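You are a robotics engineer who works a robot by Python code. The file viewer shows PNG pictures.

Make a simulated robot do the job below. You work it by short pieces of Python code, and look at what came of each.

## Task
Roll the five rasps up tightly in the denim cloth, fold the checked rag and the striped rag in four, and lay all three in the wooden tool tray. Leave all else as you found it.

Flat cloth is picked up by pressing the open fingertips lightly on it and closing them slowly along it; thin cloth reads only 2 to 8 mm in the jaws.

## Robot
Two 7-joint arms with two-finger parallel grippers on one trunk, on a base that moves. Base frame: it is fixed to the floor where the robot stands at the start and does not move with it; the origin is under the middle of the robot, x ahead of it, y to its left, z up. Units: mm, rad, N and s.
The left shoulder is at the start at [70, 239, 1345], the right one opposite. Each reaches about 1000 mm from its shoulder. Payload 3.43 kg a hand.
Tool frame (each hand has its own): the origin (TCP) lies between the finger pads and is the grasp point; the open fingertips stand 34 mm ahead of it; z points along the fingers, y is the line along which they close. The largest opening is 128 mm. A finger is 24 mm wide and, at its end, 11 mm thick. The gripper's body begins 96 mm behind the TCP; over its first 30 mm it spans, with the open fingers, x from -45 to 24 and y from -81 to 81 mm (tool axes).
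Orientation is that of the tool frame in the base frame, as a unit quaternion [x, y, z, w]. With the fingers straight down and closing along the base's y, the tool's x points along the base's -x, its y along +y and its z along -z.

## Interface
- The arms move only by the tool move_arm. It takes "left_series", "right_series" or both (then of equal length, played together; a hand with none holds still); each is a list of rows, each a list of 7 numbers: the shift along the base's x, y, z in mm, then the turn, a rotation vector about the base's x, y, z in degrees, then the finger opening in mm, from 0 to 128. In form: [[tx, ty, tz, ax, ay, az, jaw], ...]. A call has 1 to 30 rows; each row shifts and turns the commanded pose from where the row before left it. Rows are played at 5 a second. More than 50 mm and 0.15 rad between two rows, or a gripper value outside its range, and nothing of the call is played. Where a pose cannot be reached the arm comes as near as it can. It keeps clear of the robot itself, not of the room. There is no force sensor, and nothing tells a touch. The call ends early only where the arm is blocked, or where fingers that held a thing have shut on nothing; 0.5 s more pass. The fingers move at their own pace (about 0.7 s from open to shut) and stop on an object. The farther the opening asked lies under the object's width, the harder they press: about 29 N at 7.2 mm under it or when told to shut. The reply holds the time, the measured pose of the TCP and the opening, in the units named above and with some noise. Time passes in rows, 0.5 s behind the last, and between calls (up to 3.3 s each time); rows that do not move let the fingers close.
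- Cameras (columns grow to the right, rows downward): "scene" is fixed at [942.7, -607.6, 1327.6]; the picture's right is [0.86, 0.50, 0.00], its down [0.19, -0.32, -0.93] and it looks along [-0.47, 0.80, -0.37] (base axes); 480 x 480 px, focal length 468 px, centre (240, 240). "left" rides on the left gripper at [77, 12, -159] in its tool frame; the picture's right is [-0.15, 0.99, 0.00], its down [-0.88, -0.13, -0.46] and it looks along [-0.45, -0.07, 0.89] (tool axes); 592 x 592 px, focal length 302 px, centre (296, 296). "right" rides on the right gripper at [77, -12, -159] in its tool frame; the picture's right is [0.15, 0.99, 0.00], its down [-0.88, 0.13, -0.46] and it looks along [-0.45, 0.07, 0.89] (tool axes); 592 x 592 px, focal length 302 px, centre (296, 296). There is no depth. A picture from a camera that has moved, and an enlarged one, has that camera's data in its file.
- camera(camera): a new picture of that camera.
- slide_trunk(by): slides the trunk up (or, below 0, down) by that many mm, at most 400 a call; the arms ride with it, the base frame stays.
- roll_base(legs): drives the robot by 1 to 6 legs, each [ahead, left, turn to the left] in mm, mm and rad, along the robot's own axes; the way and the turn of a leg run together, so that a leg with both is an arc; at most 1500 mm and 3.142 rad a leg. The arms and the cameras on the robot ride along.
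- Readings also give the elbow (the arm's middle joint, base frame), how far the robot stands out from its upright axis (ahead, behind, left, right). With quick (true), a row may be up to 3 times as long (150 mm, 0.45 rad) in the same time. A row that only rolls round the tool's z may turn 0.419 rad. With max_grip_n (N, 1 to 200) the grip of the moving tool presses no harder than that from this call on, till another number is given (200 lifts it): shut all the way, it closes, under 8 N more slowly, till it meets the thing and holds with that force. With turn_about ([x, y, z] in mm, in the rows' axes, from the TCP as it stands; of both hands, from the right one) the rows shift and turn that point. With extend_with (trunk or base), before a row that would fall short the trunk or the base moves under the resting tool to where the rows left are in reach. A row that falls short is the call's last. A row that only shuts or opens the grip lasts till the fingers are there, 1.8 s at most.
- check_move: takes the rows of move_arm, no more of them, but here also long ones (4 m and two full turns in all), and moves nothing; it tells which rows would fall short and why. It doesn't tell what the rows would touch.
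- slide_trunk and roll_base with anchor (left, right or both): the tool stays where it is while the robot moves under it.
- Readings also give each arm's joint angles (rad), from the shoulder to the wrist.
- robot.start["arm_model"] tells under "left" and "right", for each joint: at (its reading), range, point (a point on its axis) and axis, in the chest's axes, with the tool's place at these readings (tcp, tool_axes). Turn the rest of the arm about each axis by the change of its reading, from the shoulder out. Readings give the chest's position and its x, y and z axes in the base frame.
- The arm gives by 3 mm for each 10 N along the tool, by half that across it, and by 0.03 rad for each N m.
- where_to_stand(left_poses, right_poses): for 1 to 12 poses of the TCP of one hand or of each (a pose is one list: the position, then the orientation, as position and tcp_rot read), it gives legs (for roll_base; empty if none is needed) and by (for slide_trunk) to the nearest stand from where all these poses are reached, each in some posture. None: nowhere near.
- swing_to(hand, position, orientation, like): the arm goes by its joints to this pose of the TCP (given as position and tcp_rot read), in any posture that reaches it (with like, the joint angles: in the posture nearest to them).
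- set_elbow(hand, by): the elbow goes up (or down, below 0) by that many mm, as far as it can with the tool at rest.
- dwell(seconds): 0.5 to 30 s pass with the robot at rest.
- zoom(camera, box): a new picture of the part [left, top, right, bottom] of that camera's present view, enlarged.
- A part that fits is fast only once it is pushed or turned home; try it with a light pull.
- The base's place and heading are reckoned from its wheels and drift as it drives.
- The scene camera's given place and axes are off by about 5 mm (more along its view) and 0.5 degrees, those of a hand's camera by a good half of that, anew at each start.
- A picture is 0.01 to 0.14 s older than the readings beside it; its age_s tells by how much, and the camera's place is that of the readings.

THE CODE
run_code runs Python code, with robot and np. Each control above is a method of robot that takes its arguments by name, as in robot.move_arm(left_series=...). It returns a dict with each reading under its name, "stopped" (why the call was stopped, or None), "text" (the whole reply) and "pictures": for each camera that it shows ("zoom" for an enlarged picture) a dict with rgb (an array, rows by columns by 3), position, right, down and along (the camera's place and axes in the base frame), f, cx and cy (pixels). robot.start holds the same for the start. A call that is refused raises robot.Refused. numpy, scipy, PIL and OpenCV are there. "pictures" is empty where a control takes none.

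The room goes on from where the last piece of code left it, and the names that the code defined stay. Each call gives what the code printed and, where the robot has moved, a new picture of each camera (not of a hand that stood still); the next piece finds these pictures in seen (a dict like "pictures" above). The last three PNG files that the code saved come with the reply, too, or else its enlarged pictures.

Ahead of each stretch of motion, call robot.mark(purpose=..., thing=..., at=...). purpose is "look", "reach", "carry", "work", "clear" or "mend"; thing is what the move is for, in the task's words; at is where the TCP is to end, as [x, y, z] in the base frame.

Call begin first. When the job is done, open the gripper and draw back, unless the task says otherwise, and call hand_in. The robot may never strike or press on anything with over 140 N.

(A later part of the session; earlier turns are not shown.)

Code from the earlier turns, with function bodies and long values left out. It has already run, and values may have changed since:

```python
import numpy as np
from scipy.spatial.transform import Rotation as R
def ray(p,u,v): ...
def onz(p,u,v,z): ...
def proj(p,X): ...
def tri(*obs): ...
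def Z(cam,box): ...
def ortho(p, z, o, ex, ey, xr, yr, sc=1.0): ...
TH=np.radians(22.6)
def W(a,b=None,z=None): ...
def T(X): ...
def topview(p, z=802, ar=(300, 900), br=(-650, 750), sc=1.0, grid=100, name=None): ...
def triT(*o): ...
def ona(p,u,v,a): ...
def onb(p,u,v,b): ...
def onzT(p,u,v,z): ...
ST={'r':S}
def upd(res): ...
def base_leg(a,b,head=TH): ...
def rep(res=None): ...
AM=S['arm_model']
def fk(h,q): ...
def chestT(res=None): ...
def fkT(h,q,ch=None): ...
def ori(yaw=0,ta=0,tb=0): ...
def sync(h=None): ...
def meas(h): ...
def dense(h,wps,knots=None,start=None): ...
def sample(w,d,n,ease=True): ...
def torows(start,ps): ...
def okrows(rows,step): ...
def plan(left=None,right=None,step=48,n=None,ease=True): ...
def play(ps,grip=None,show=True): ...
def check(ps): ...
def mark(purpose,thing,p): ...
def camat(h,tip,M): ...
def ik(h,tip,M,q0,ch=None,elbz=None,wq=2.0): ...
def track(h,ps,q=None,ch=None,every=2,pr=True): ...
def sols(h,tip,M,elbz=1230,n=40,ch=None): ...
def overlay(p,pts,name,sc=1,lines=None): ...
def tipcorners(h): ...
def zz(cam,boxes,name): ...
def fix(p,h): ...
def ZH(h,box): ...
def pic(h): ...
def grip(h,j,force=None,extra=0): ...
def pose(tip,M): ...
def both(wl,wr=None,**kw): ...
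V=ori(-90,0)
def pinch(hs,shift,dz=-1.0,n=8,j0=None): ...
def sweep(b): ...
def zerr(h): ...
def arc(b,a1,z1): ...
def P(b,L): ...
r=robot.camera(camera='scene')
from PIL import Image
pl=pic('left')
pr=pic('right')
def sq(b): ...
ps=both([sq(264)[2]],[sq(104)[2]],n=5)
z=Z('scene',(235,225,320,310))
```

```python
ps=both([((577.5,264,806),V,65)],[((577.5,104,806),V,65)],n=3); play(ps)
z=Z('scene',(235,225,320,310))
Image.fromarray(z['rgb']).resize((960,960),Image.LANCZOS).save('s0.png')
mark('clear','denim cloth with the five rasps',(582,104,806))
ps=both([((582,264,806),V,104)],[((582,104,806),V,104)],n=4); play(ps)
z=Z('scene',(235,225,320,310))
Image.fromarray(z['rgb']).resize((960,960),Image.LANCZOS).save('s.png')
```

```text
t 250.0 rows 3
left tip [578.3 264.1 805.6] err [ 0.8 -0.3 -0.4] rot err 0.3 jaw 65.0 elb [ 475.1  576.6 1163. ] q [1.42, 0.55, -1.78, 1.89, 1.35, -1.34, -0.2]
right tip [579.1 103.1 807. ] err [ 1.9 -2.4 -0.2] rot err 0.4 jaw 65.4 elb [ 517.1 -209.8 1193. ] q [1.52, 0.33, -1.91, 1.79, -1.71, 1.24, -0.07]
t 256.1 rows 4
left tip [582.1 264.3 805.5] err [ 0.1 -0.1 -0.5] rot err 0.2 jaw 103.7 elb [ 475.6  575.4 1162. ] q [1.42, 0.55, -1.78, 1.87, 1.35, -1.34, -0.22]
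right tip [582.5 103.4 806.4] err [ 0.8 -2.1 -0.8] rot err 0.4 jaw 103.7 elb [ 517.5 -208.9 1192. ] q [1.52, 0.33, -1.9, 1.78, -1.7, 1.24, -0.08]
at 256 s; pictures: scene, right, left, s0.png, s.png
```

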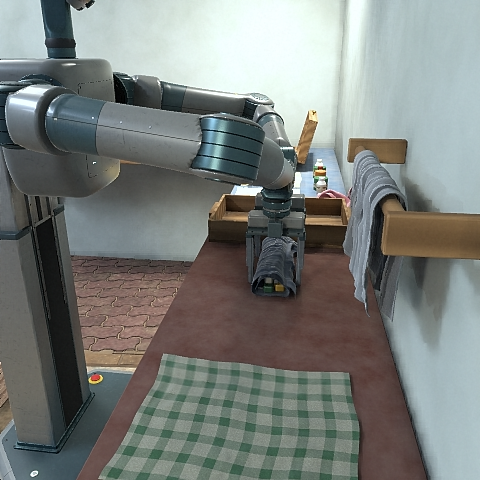

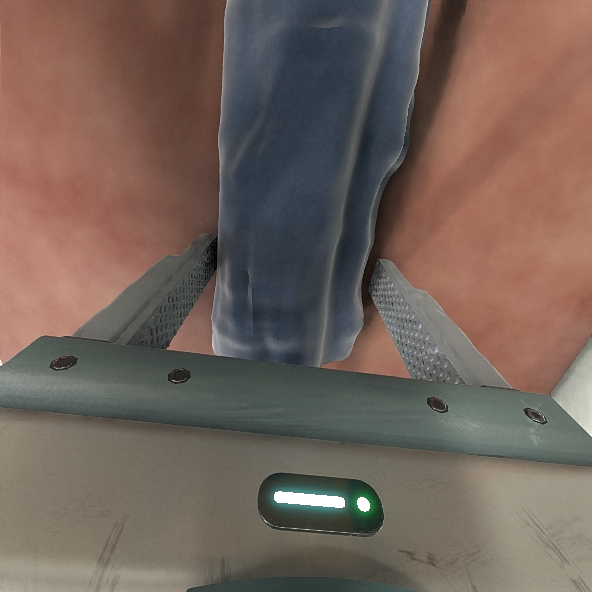

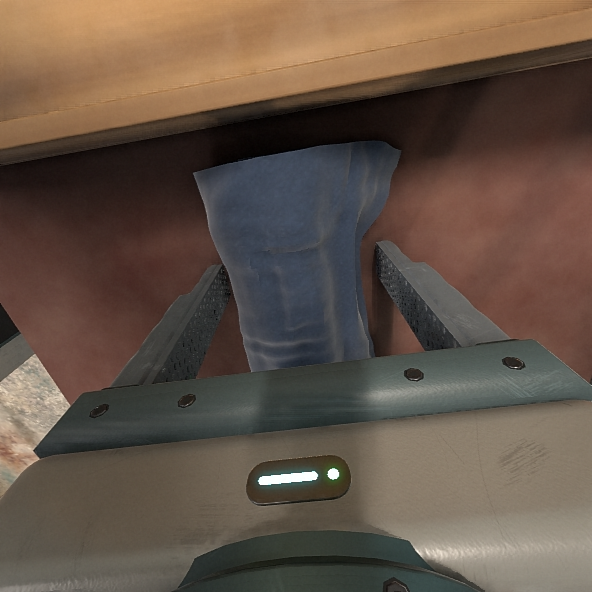

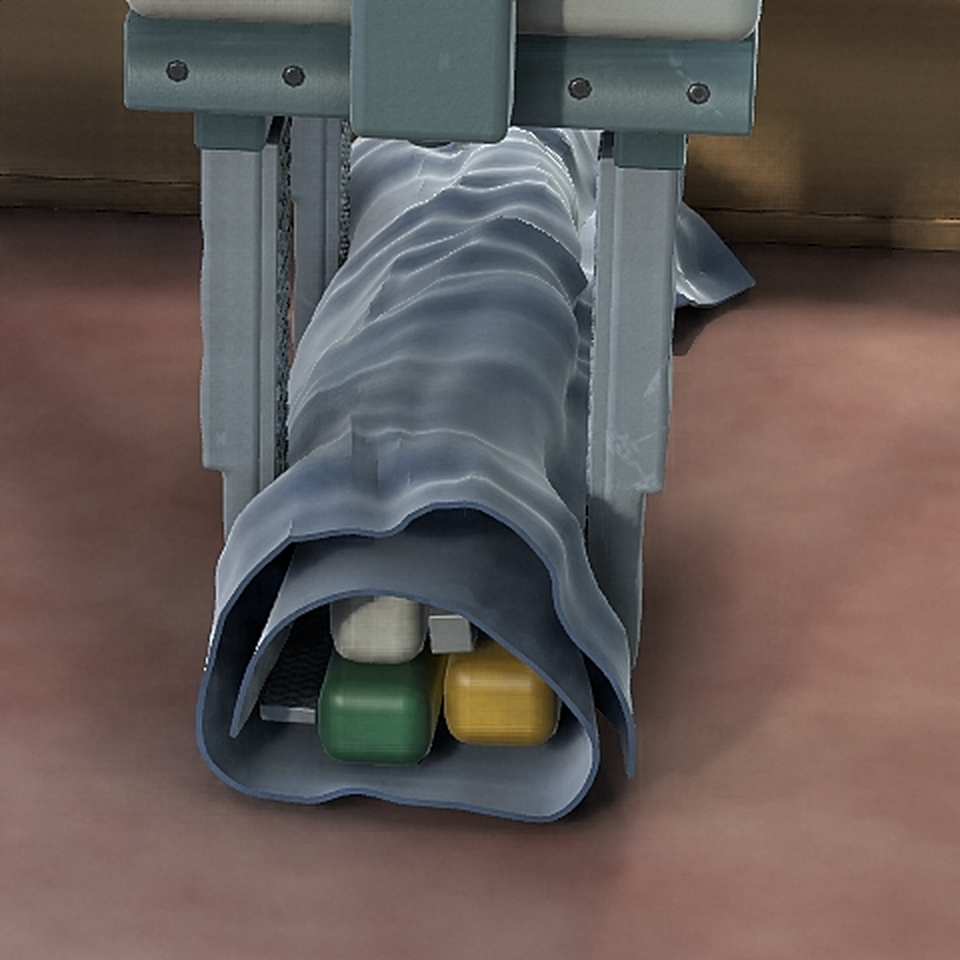

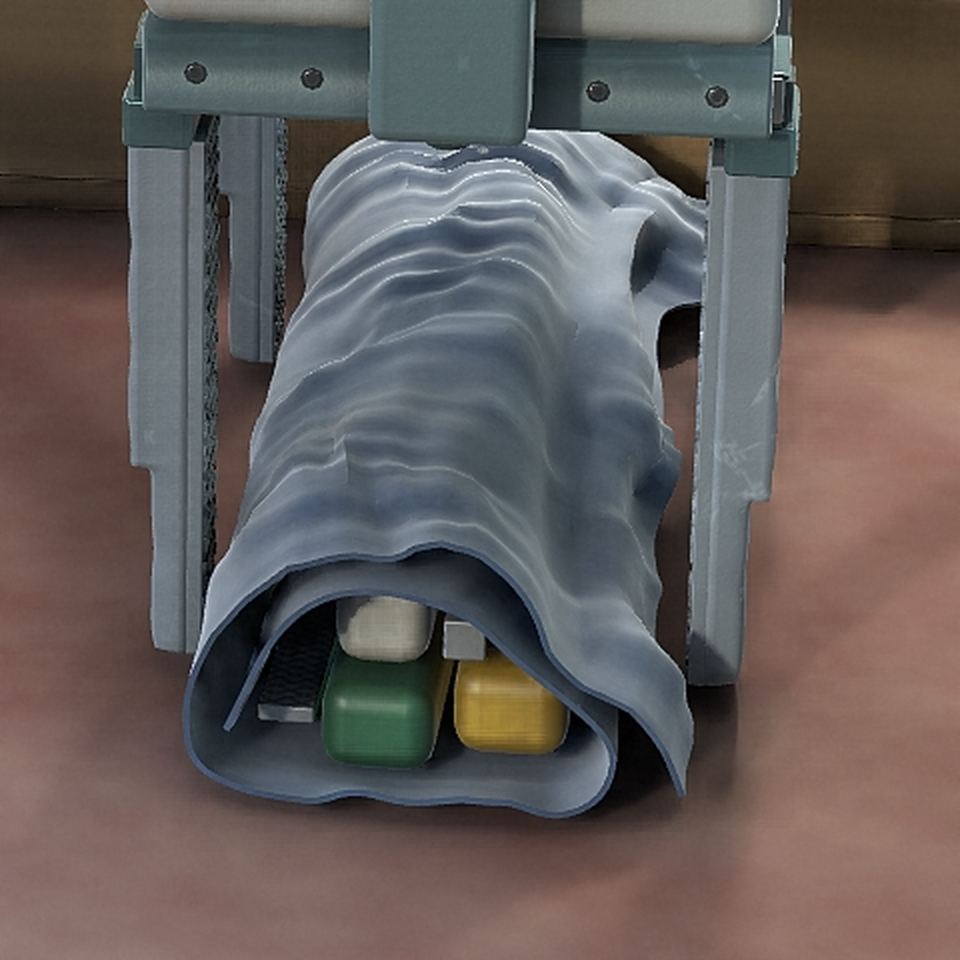

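```python
print(ST['r']['text'])
ps_=pic('scene')
topview(ps_,z=801,ar=(300,850),br=(-600,100),sc=1.4,grid=50,name='a.png')
z=Z('scene',(320,120,480,340))
Image.fromarray(z['rgb']).save('s.png')
```

```text
time: 256.1
left_position: [435.8, 467.6, 839.5]
left_tcp_rot: [0.556, 0.831, 0.001, 0.0]
left_gripper_width: 103.7
left_joint angles: [1.424, 0.548, -1.78, 1.873, 1.354, -1.337, -0.215]
left_elbow: [218.0, 714.0, 1162.0]
right_position: [497.9, 319.5, 840.4]
right_tcp_rot: [0.556, 0.831, -0.001, 0.003]
right_gripper_width: 103.7
right_joint angles: [1.518, 0.33, -1.904, 1.778, -1.705, 1.244, -0.082]
right_elbow: [558.0, 6.0, 1192.0]
left joints allow a turn about the tool's z of: [2.793, -3.316]
right joints allow a turn about the tool's z of: [3.142, -2.793]
trunk travel left (down, up): [-705.0, 235.0]
robot x, y, heading: [-23.1, 136.8, 0.398]
stands out: [620.0, 300.0, 510.0, 420.0]
chest position: [-18.8, 141.2, 1224.7]
chest axes: [[0.9208, 0.3901, -0.0046], [-0.3901, 0.9208, -0.0004], [0.004, 0.0022, 1.0]]
at 256 s; pictures: a.png, s.png
```

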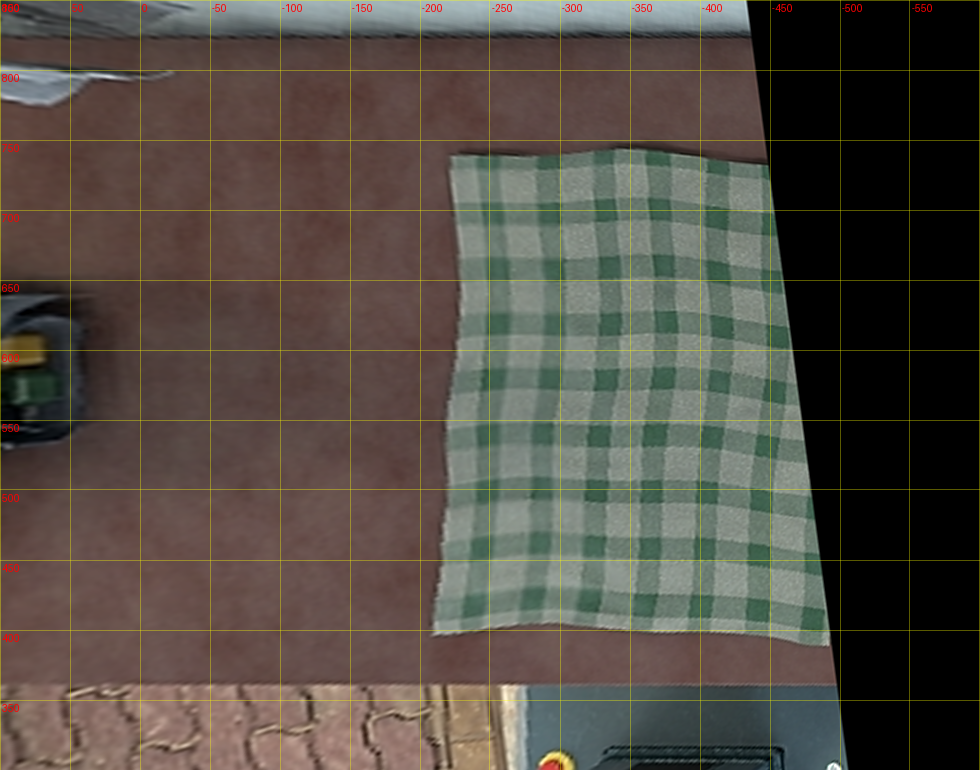

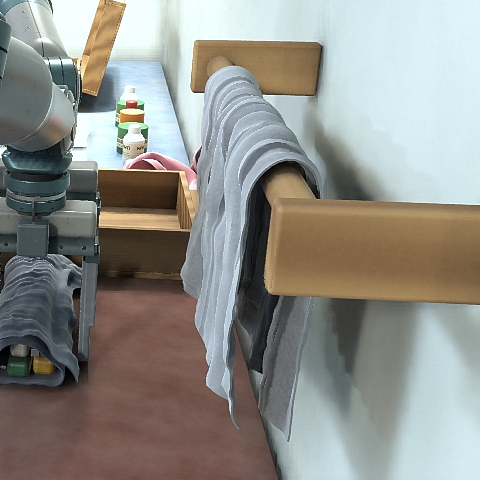

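```python
print({h:np.round(AM[h]['range'],2).tolist() for h in AM})
def chat(a,b,z=1225,yaw=0):
    c,C=chestT();x,y,hh=ST['r']['robot x, y, heading'];B=T([x,y,0])
    Rz=R.from_rotvec([0,0,np.radians(yaw)]).as_matrix()
    d=Rz@(c-B);return np.array([a+d[0],b+d[1],z]),Rz@C
def test(h,wps,ch,q=None):
    q=np.array(q if q is not None else ST['r'][h+'_joint angles']);rg=np.array(AM[h]['range'])
    for p,M in wps:
        q,e,pts=ik(h,np.array(p,float),M,q,ch)
        print(h[0],p,'e',round(e,1),'marg',round(float(np.minimum(q-rg[:,0],rg[:,1]-q).min()),2),np.round(q,2).tolist(),'elb',np.round(pts[3]),'wr',np.round(pts[5]))
    return q
for ba,bb in ((-30,-170),):
    ch=chat(ba,bb)
    test('left',[((500,-100,900),V),((420,-228,800),V),((365,-228,950),V),((480,-228,930),V),((585,-228,810),ori(-90,-10)),((500,-230,900),ori(-45,5)),((450,-240,800),ori(0,10)),((450,-360,920),ori(0,10)),((450,-478,810),ori(0,10))],ch)
    test('right',[((500,-300,900),V),((413,-475,800),V),((360,-475,950),V),((480,-475,930),V),((585,-475,810),ori(-90,-10)),((585,-350,900),ori(-135,-5)),((585,-240,800),ori(-180,-5)),((585,-360,920),ori(-180,-5)),((585,-478,810),ori(-180,-5))],ch)
```

```text
{'left': [[-1.15, 2.97], [-0.4, 2.57], [-2.57, 2.57], [0.03, 2.51], [-2.86, 2.86], [-2.01, 2.01], [-3.0, 3.0]], 'right': [[-1.15, 2.97], [-0.4, 2.57], [-2.57, 2.57], [0.03, 2.51], [-2.86, 2.86], [-2.01, 2.01], [-3.0, 3.0]]}
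l (500, -100, 900) e 0.0 marg 0.56 [1.55, 0.45, -1.7, 1.93, 1.5, -1.45, -0.09] elb [ 439.  230. 1213.] wr [ 500. -100. 1170.]
l (420, -228, 800) e 0.0 marg 0.54 [1.37, 0.14, -1.78, 1.89, 1.3, -1.41, 0.21] elb [ 458.  102. 1133.] wr [ 420. -228. 1070.]
l (365, -228, 950) e 0.0 marg 0.4 [1.59, 0.12, -1.6, 2.11, 1.57, -1.54, 0.41] elb [ 469.   94. 1231.] wr [ 365. -228. 1220.]
l (480, -228, 930) e 0.0 marg 0.49 [1.56, 0.16, -1.62, 1.8, 1.55, -1.52, 0.06] elb [ 468.  109. 1219.] wr [ 480. -228. 1200.]
l (585, -228, 810) e 0.0 marg 0.44 [1.37, 0.04, -1.66, 1.15, 1.58, -1.48, -0.47] elb [ 460.   57. 1137.] wr [ 632. -228. 1076.]
l (500, -230, 900) e 0.0 marg 0.42 [1.44, 0.16, -1.56, 1.79, 1.35, -1.59, 0.84] elb [ 464.  108. 1168.] wr [ 476. -230. 1169.]
l (450, -240, 800) e 0.0 marg 0.33 [1.16, 0.13, -1.57, 1.9, 0.99, -1.67, 1.73] elb [ 433.   97. 1054.] wr [ 403. -240. 1066.]
l (450, -360, 920) e 0.0 marg 0.2 [1.32, -0.17, -1.43, 1.67, 1.16, -1.81, 1.75] elb [ 445.  -30. 1125.] wr [ 403. -360. 1186.]
l (450, -478, 810) e 18.0 marg 0.02 [1.18, -0.38, -1.57, 1.27, 1.0, -1.58, 1.64] elb [ 397. -117. 1078.] wr [ 403. -455. 1076.]
r (500, -300, 900) e 0.0 marg 0.51 [1.67, 0.59, -1.86, 2.0, -1.59, 1.32, -0.16] elb [ 417. -617. 1253.] wr [ 500. -300. 1170.]
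r (413, -475, 800) e 0.0 marg 0.29 [1.54, 1.03, -2.04, 2.22, -1.9, 1.2, -0.31] elb [ 289. -760. 1203.] wr [ 413. -475. 1070.]
r (360, -475, 950) e 0.0 marg 0.04 [1.83, 1.16, -1.9, 2.47, -1.58, 1.43, -0.27] elb [ 240. -788. 1266.] wr [ 360. -475. 1220.]
r (480, -475, 930) e 0.0 marg 0.41 [1.77, 1.01, -1.9, 2.1, -1.56, 1.38, -0.48] elb [ 298. -752. 1264.] wr [ 480. -475. 1200.]
r (585, -475, 810) e 0.0 marg 0.67 [1.52, 0.73, -1.9, 1.48, -1.46, 1.33, -0.84] elb [ 383. -670. 1196.] wr [ 632. -475. 1076.]
r (585, -350, 900) e 0.0 marg 0.65 [1.68, 0.58, -1.88, 1.65, -1.43, 1.36, 0.24] elb [ 418. -616. 1253.] wr [ 609. -350. 1169.]
r (585, -240, 800) e 0.0 marg 0.64 [1.52, 0.33, -1.93, 1.49, -1.5, 1.23, 1.14] elb [ 458. -516. 1193.] wr [ 609. -240. 1069.]
r (585, -360, 920) e 0.0 marg 0.63 [1.71, 0.6, -1.88, 1.66, -1.4, 1.38, 1.01] elb [ 412. -624. 1266.] wr [ 609. -360. 1189.]
r (585, -478, 810) e 0.0 marg 0.6 [1.57, 0.77, -1.97, 1.58, -1.51, 1.23, 0.8] elb [ 373. -683. 1210.] wr [ 609. -478. 1079.]
at 256 s; pictures: none, as the robot has not moved
```

```python
print(robot.start['stands out'] if 'stands out' in robot.start else robot.start.keys())
z=Z('scene',(0,300,180,480));Image.fromarray(z['rgb']).resize((900,900),Image.LANCZOS).save('s.png')
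Lw=[((500,-100,900),V),((420,-228,800),V),((365,-228,950),V),((585,-228,810),ori(-90,-10)),((500,-230,900),ori(-45,5)),((450,-240,800),ori(0,10)),((450,-360,920),ori(0,10)),((450,-478,810),ori(0,10))]
Rw=[((500,-300,900),V),((413,-475,800),V),((360,-475,950),V),((585,-475,810),ori(-90,-10)),((585,-350,900),ori(-135,-5)),((585,-240,800),ori(-180,-5)),((585,-478,810),ori(-180,-5))]
def marg(h,wps,ch):
    q=np.array(ST['r'][h+'_joint angles']);rg=np.array(AM[h]['range']);out=[]
    for p,M in wps:
        q,e,pts=ik(h,np.array(p,float),M,q,ch)
        m=np.minimum(q-rg[:,0],rg[:,1]-q);out.append((round(float(m.min())-(e>1)*e/100,2),int(m.argmin())+1))
    return min(out)
for ba,bb,yw in ((-20,-130,-15),(0,-130,-15),(0,-150,-12),(0,-120,-20),(20,-150,-12),(0,-190,0),(0,-170,-8)):
  for zz in (1225,1300):
    ch=chat(ba,bb,zz,yw);print(ba,bb,yw,zz,marg('left',Lw,ch),marg('right',Rw,ch))
```

```text
[600.0, 300.0, 690.0, 470.0]
-20 -130 -15 1225 (np.float64(0.16), 2) (np.float64(0.22), 4)
-20 -130 -15 1300 (np.float64(0.14), 2) (np.float64(0.25), 4)
0 -130 -15 1225 (np.float64(0.15), 2) (np.float64(0.16), 4)
0 -130 -15 1300 (np.float64(0.11), 6) (np.float64(0.19), 4)
0 -150 -12 1225 (np.float64(0.14), 2) (np.float64(0.11), 4)
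0 -150 -12 1300 (np.float64(0.1), 6) (np.float64(0.14), 4)
0 -120 -20 1225 (np.float64(0.17), 6) (np.float64(0.23), 4)
0 -120 -20 1300 (np.float64(0.11), 6) (np.float64(0.26), 4)
20 -150 -12 1225 (np.float64(0.13), 2) (np.float64(0.05), 4)
20 -150 -12 1300 (np.float64(0.07), 6) (np.float64(0.08), 4)
0 -190 0 1225 (np.float64(-0.01), 2) (np.float64(-0.19), 4)
0 -190 0 1300 (np.float64(-0.0), 2) (np.float64(-0.11), 4)
0 -170 -8 1225 (np.float64(0.11), 2) (np.float64(0.05), 4)
0 -170 -8 1300 (np.float64(0.1), 6) (np.float64(0.08), 4)
at 256 s; pictures: s.png
```

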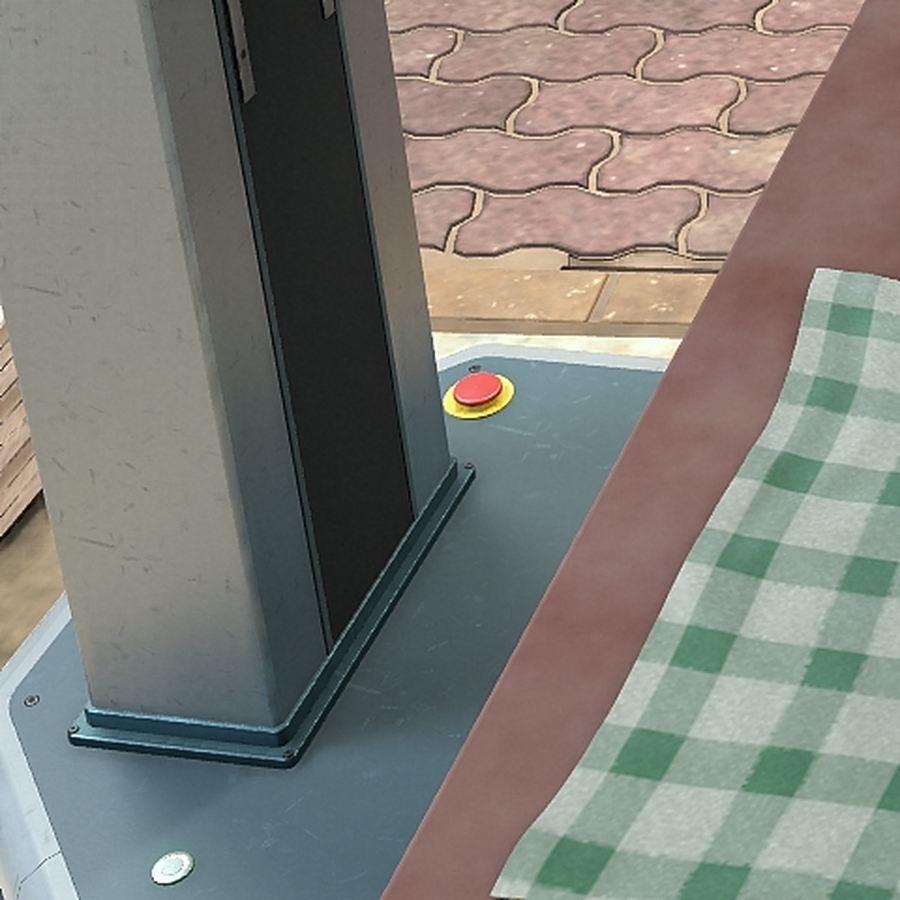

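```python
mark('clear','denim cloth with the five rasps',(551,-67,930))
M75=ori(-75)
ps=both([((582,264,875),V,104),((545,225,925),ori(-83),70),((497,172,930),M75,36)],[((582,104,875),V,104),((570,30,925),ori(-83),70),((551,-67,930),M75,36)],step=45)
play(ps,grip=200)
mark('reach','checked rag',(430,-460,930))
leg=base_leg(-20,-130,TH-np.radians(15));print(leg)
upd(robot.roll_base(legs=[leg]));sync();rep()
pl=pic('left');pr=pic('right')
topview(pl,z=801,ar=(330,780),br=(-600,-100),sc=2,grid=50,name='l.png')
topview(pr,z=801,ar=(330,780),br=(-700,-200),sc=2,grid=50,name='r.png')
```

```text
t 259.2 rows 9
left tip [496.8 172.3 929.5] err [-0.2 -0.1 -0.5] rot err 0.5 jaw 35.7 elb [ 509.1  507.3 1233. ] q [1.59, 0.38, -1.67, 2.11, 1.54, -1.49, 0.41]
right tip [551.5 -67.2 930. ] err [ 0.8 -1.7 -1.2] rot err 0.2 jaw 35.7 elb [ 430.1 -377.2 1267. ] q [1.72, 0.78, -1.84, 2.09, -1.56, 1.38, -0.52]
[-16.723367053500933, -270.35594398350315, -0.2653549768484309]
t 261.5 stopped None
left T [ 439.9 -216.6  963.3] jaw 35.7 x [0.01, 1.0, 0.01] z [0.01, 0.01, -1.0] elb [ 539.7  104.6 1233. ] q [1.59, 0.38, -1.67, 2.1, 1.54, -1.49, 0.41]
right T [ 429.9 -461.7  964. ] jaw 35.7 x [0.01, 1.0, -0.0] z [0.0, -0.0, -1.0] elb [ 232.  -728.1 1267. ] q [1.72, 0.78, -1.84, 2.1, -1.57, 1.38, -0.52]
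base [ -17.1 -128. ] -0.257 chest z 1226.7
at 262 s; pictures: scene, right, left, l.png, r.png
```

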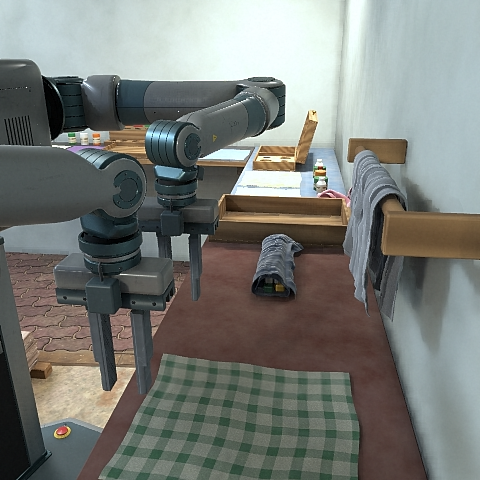

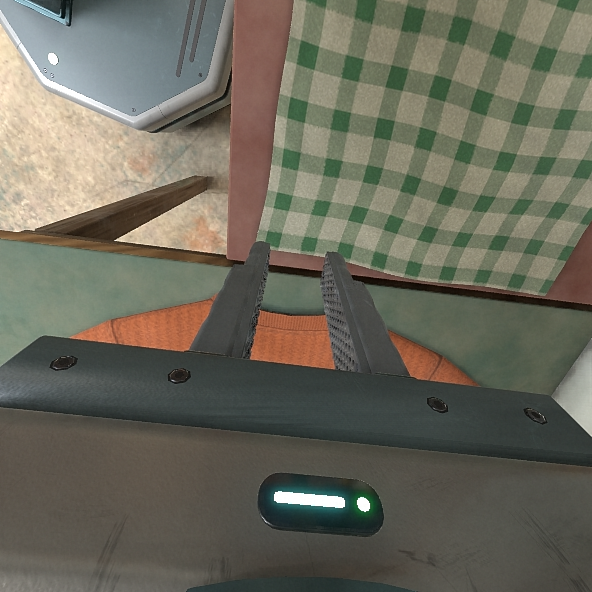

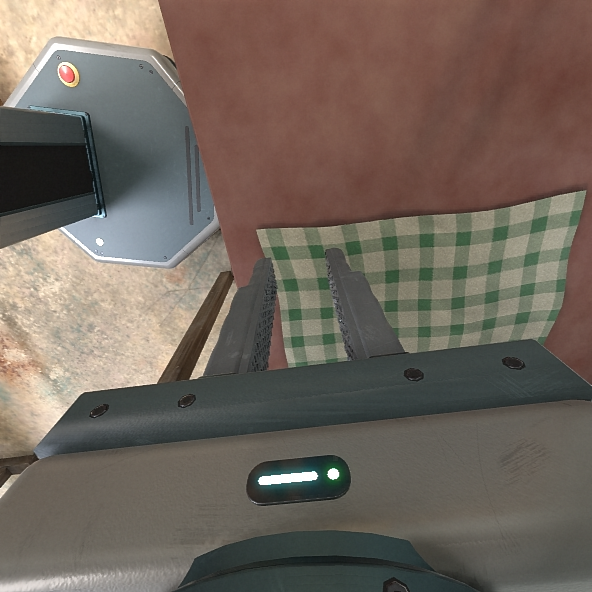

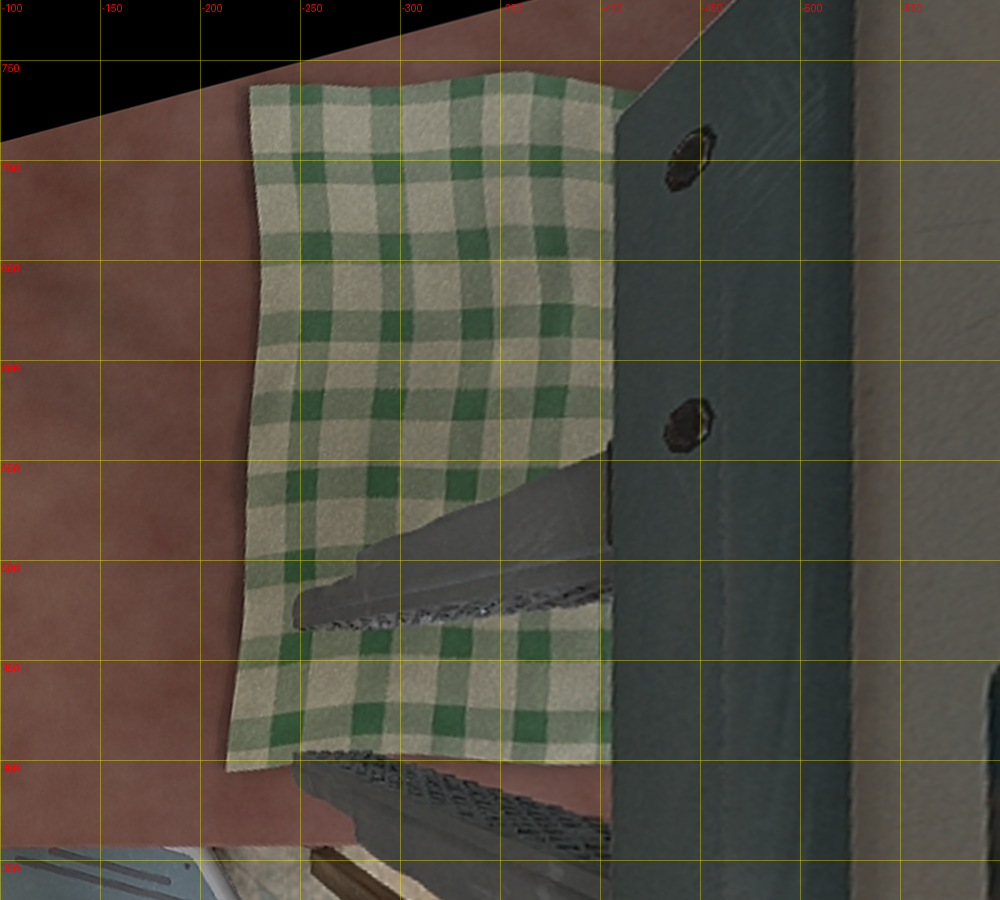

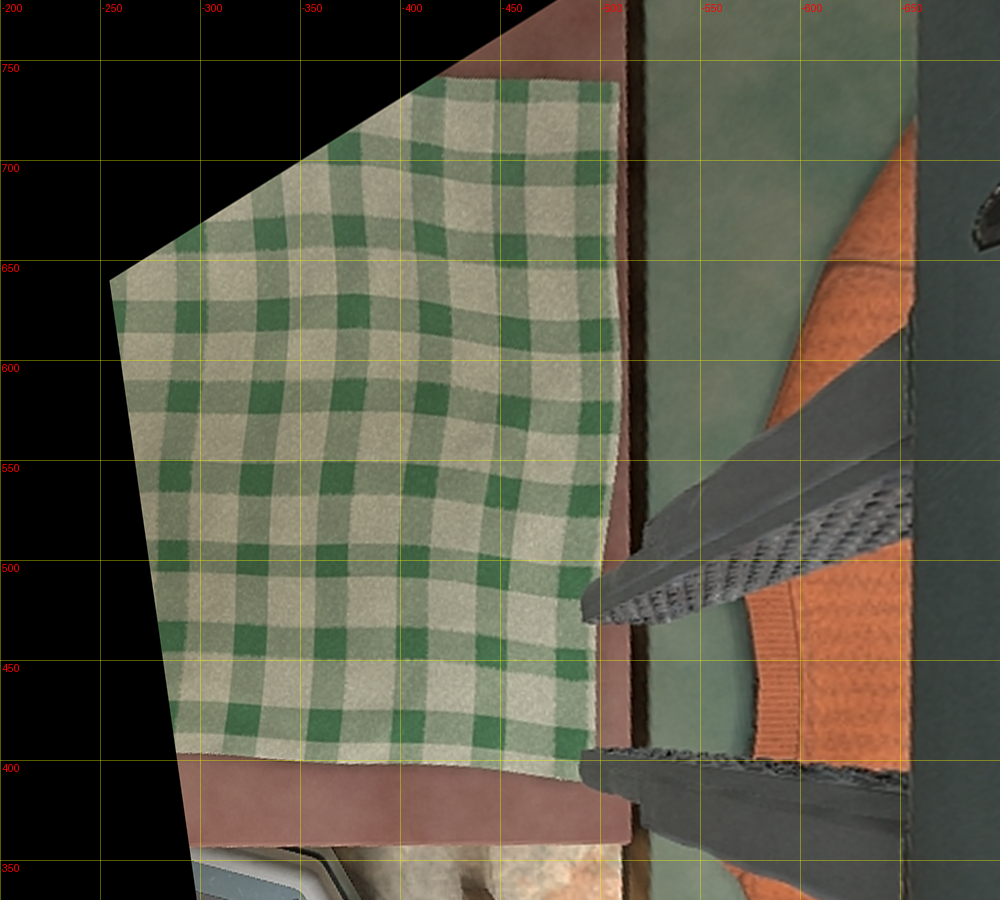

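```python
mark('reach','checked rag',(417,-470,800))
ps=both([((421,-240,825),V,34),((421,-240,806),V,34)],[((417,-470,825),V,34),((417,-470,806),V,34)],step=35)
ps2={h:ps[h]+[[ps[h][-1][0]+[0,0,-d],V,34.] for d in (3.5,6.5)] for h in ps}
play(ps2);print(zerr('left'),zerr('right'))
```

```text
t 263.9 rows 8
left tip [ 421.2 -238.6  801.7] err [0.2 1.  2.2] rot err 0.3 jaw 33.1 elb [ 532.    73.2 1146. ] q [1.4, 0.3, -1.81, 2.01, 1.28, -1.38, 0.45]
right tip [ 416.5 -467.2  801.5] err [-0.2  1.3  0.8] rot err 0.1 jaw 33.4 elb [ 234.6 -727.  1193. ] q [1.5, 0.77, -1.94, 2.05, -1.82, 1.23, -0.5]
2.200068020474191 2.0
at 264 s; pictures: scene, right, left
```

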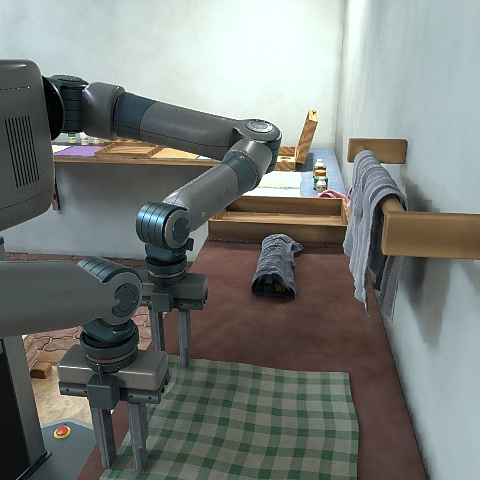

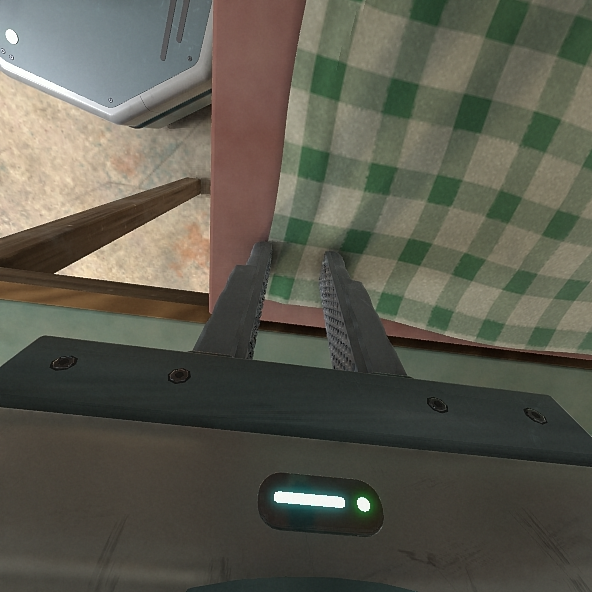

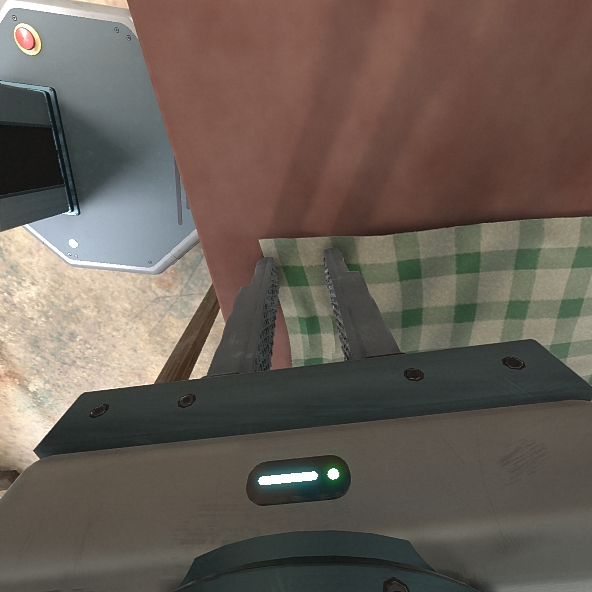

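```python
a=ZH('left',(235,210,375,350));b=ZH('right',(235,210,375,350))
Image.fromarray(np.hstack([a['rgb'],b['rgb']])).save('a.png')
z=Z('scene',(80,380,180,480));Image.fromarray(z['rgb']).resize((800,800),Image.LANCZOS).save('s.png')
```

```text
at 264 s; pictures: a.png, s.png
```

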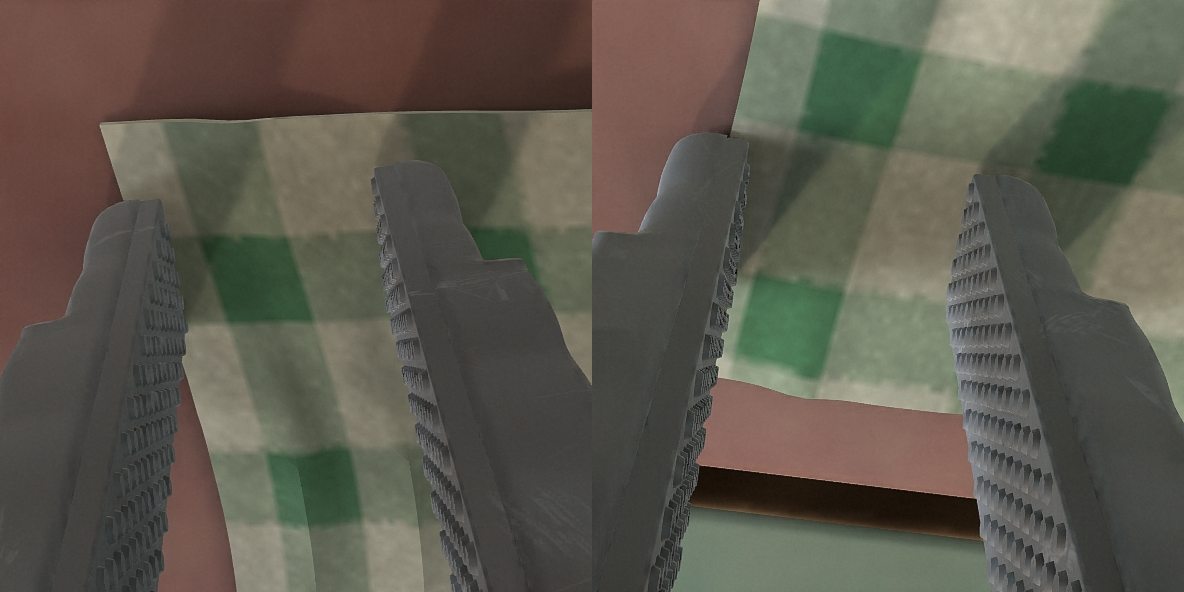

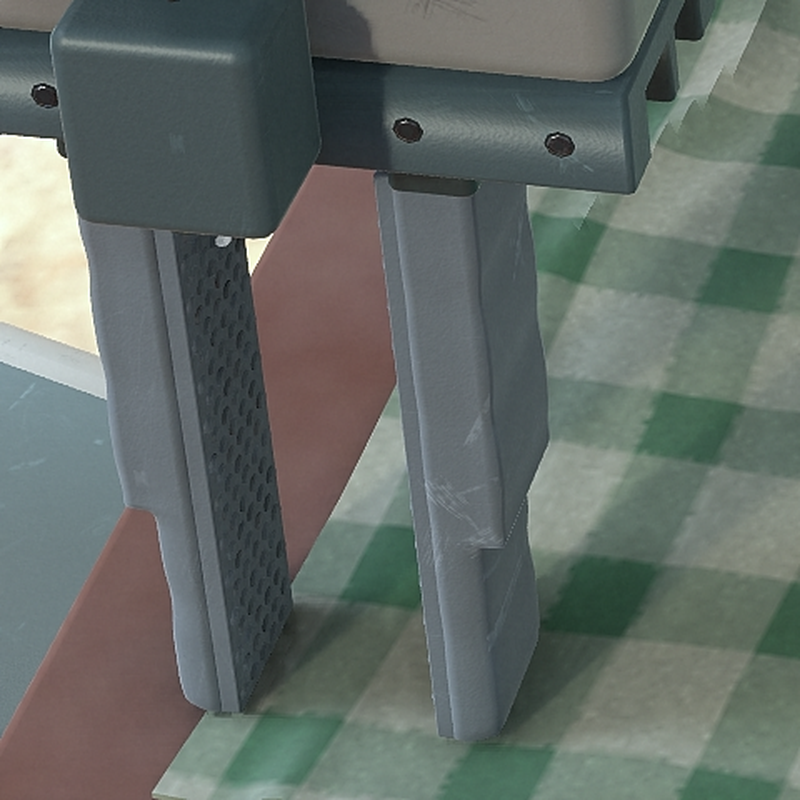

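```python
mark('work','checked rag',(417,-470,800))
pinch(['left','right'],{'left':(0,0,0),'right':(0,0,0)},dz=0,n=8)
a=ZH('left',(235,210,375,350));b=ZH('right',(235,210,375,350))
Image.fromarray(np.hstack([a['rgb'],b['rgb']])).save('a.png')
z=Z('scene',(80,380,180,480));Image.fromarray(z['rgb']).resize((800,800),Image.LANCZOS).save('s.png')
```

```text
t 271.7 rows 9
left tip [ 421.2 -238.8  801.7] err [0.2 0.8 2.2] rot err 0.3 jaw 6.5 elb [ 532.    73.2 1145. ] q [1.4, 0.3, -1.81, 2.01, 1.28, -1.38, 0.45]
right tip [ 416.7 -467.2  801.6] err [-0.   1.3  0.9] rot err 0.2 jaw 2.3 elb [ 235.9 -726.5 1193. ] q [1.5, 0.77, -1.93, 2.05, -1.82, 1.24, -0.5]
at 272 s; pictures: scene, right, left, a.png, s.png
```

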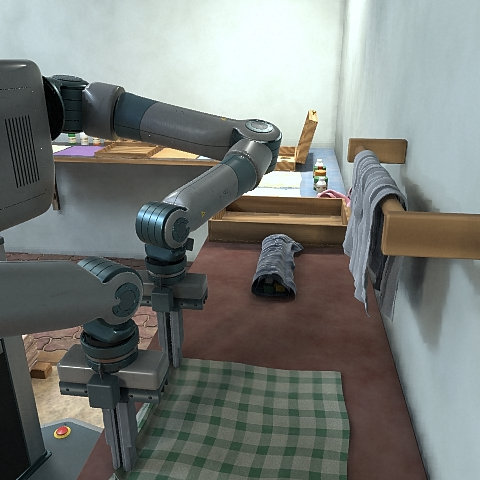

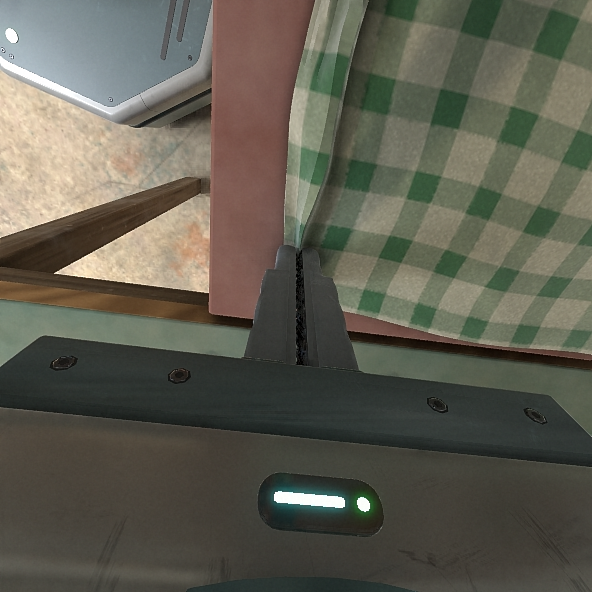

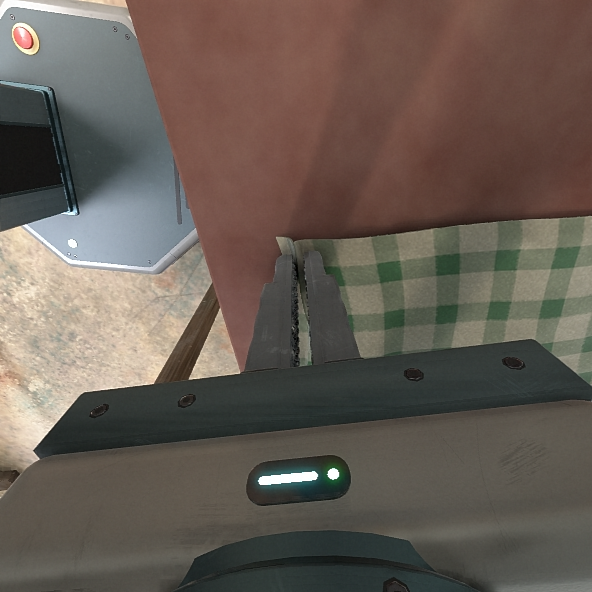

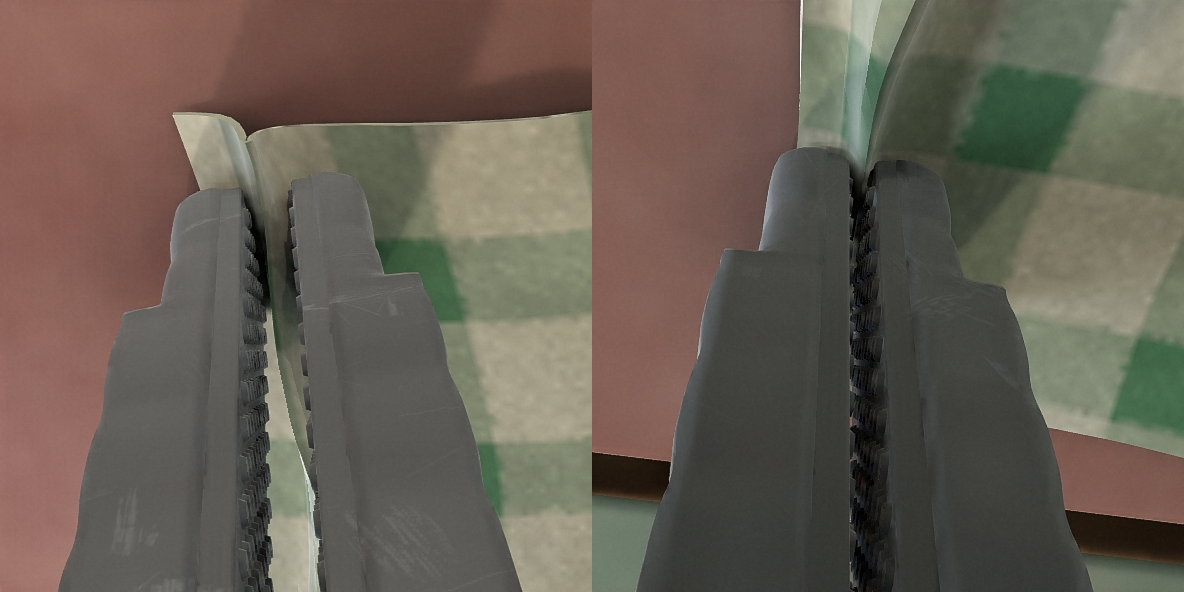

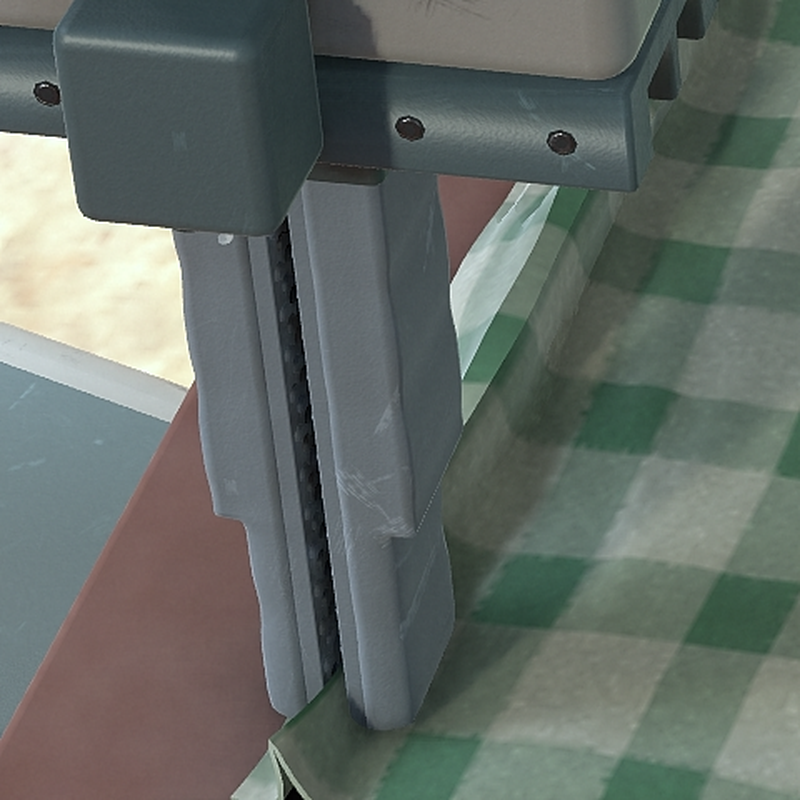

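```python
ps=both([((412,-238,835),V,0),((362,-230,925),V,0)],[((410,-468,835),V,0),((362,-460,925),V,0)],step=25)
play(ps)
s=pic('scene');pl=pic('left');pr=pic('right')
topview(s,z=801,ar=(330,780),br=(-600,-100),sc=2,grid=50,name='s.png')
topview(pl,z=801,ar=(330,780),br=(-600,-100),sc=2,grid=50,name='l.png')
topview(pr,z=801,ar=(330,780),br=(-600,-100),sc=2,grid=50,name='r.png')
```

```text
t 273.8 rows 8
left tip [ 362.3 -228.9  925.1] err [0.3 0.7 0.1] rot err 0.3 jaw 2.3 elb [ 538.4   57.5 1224. ] q [1.57, 0.27, -1.66, 2.24, 1.51, -1.5, 0.67]
right tip [ 362.1 -458.   925.9] err [ 0.4  0.5 -0.3] rot err 0.4 jaw 2.3 elb [ 202.  -748.1 1261. ] q [1.71, 0.86, -1.84, 2.31, -1.61, 1.39, -0.39]
at 274 s; pictures: scene, right, left, s.png, l.png, r.png
```

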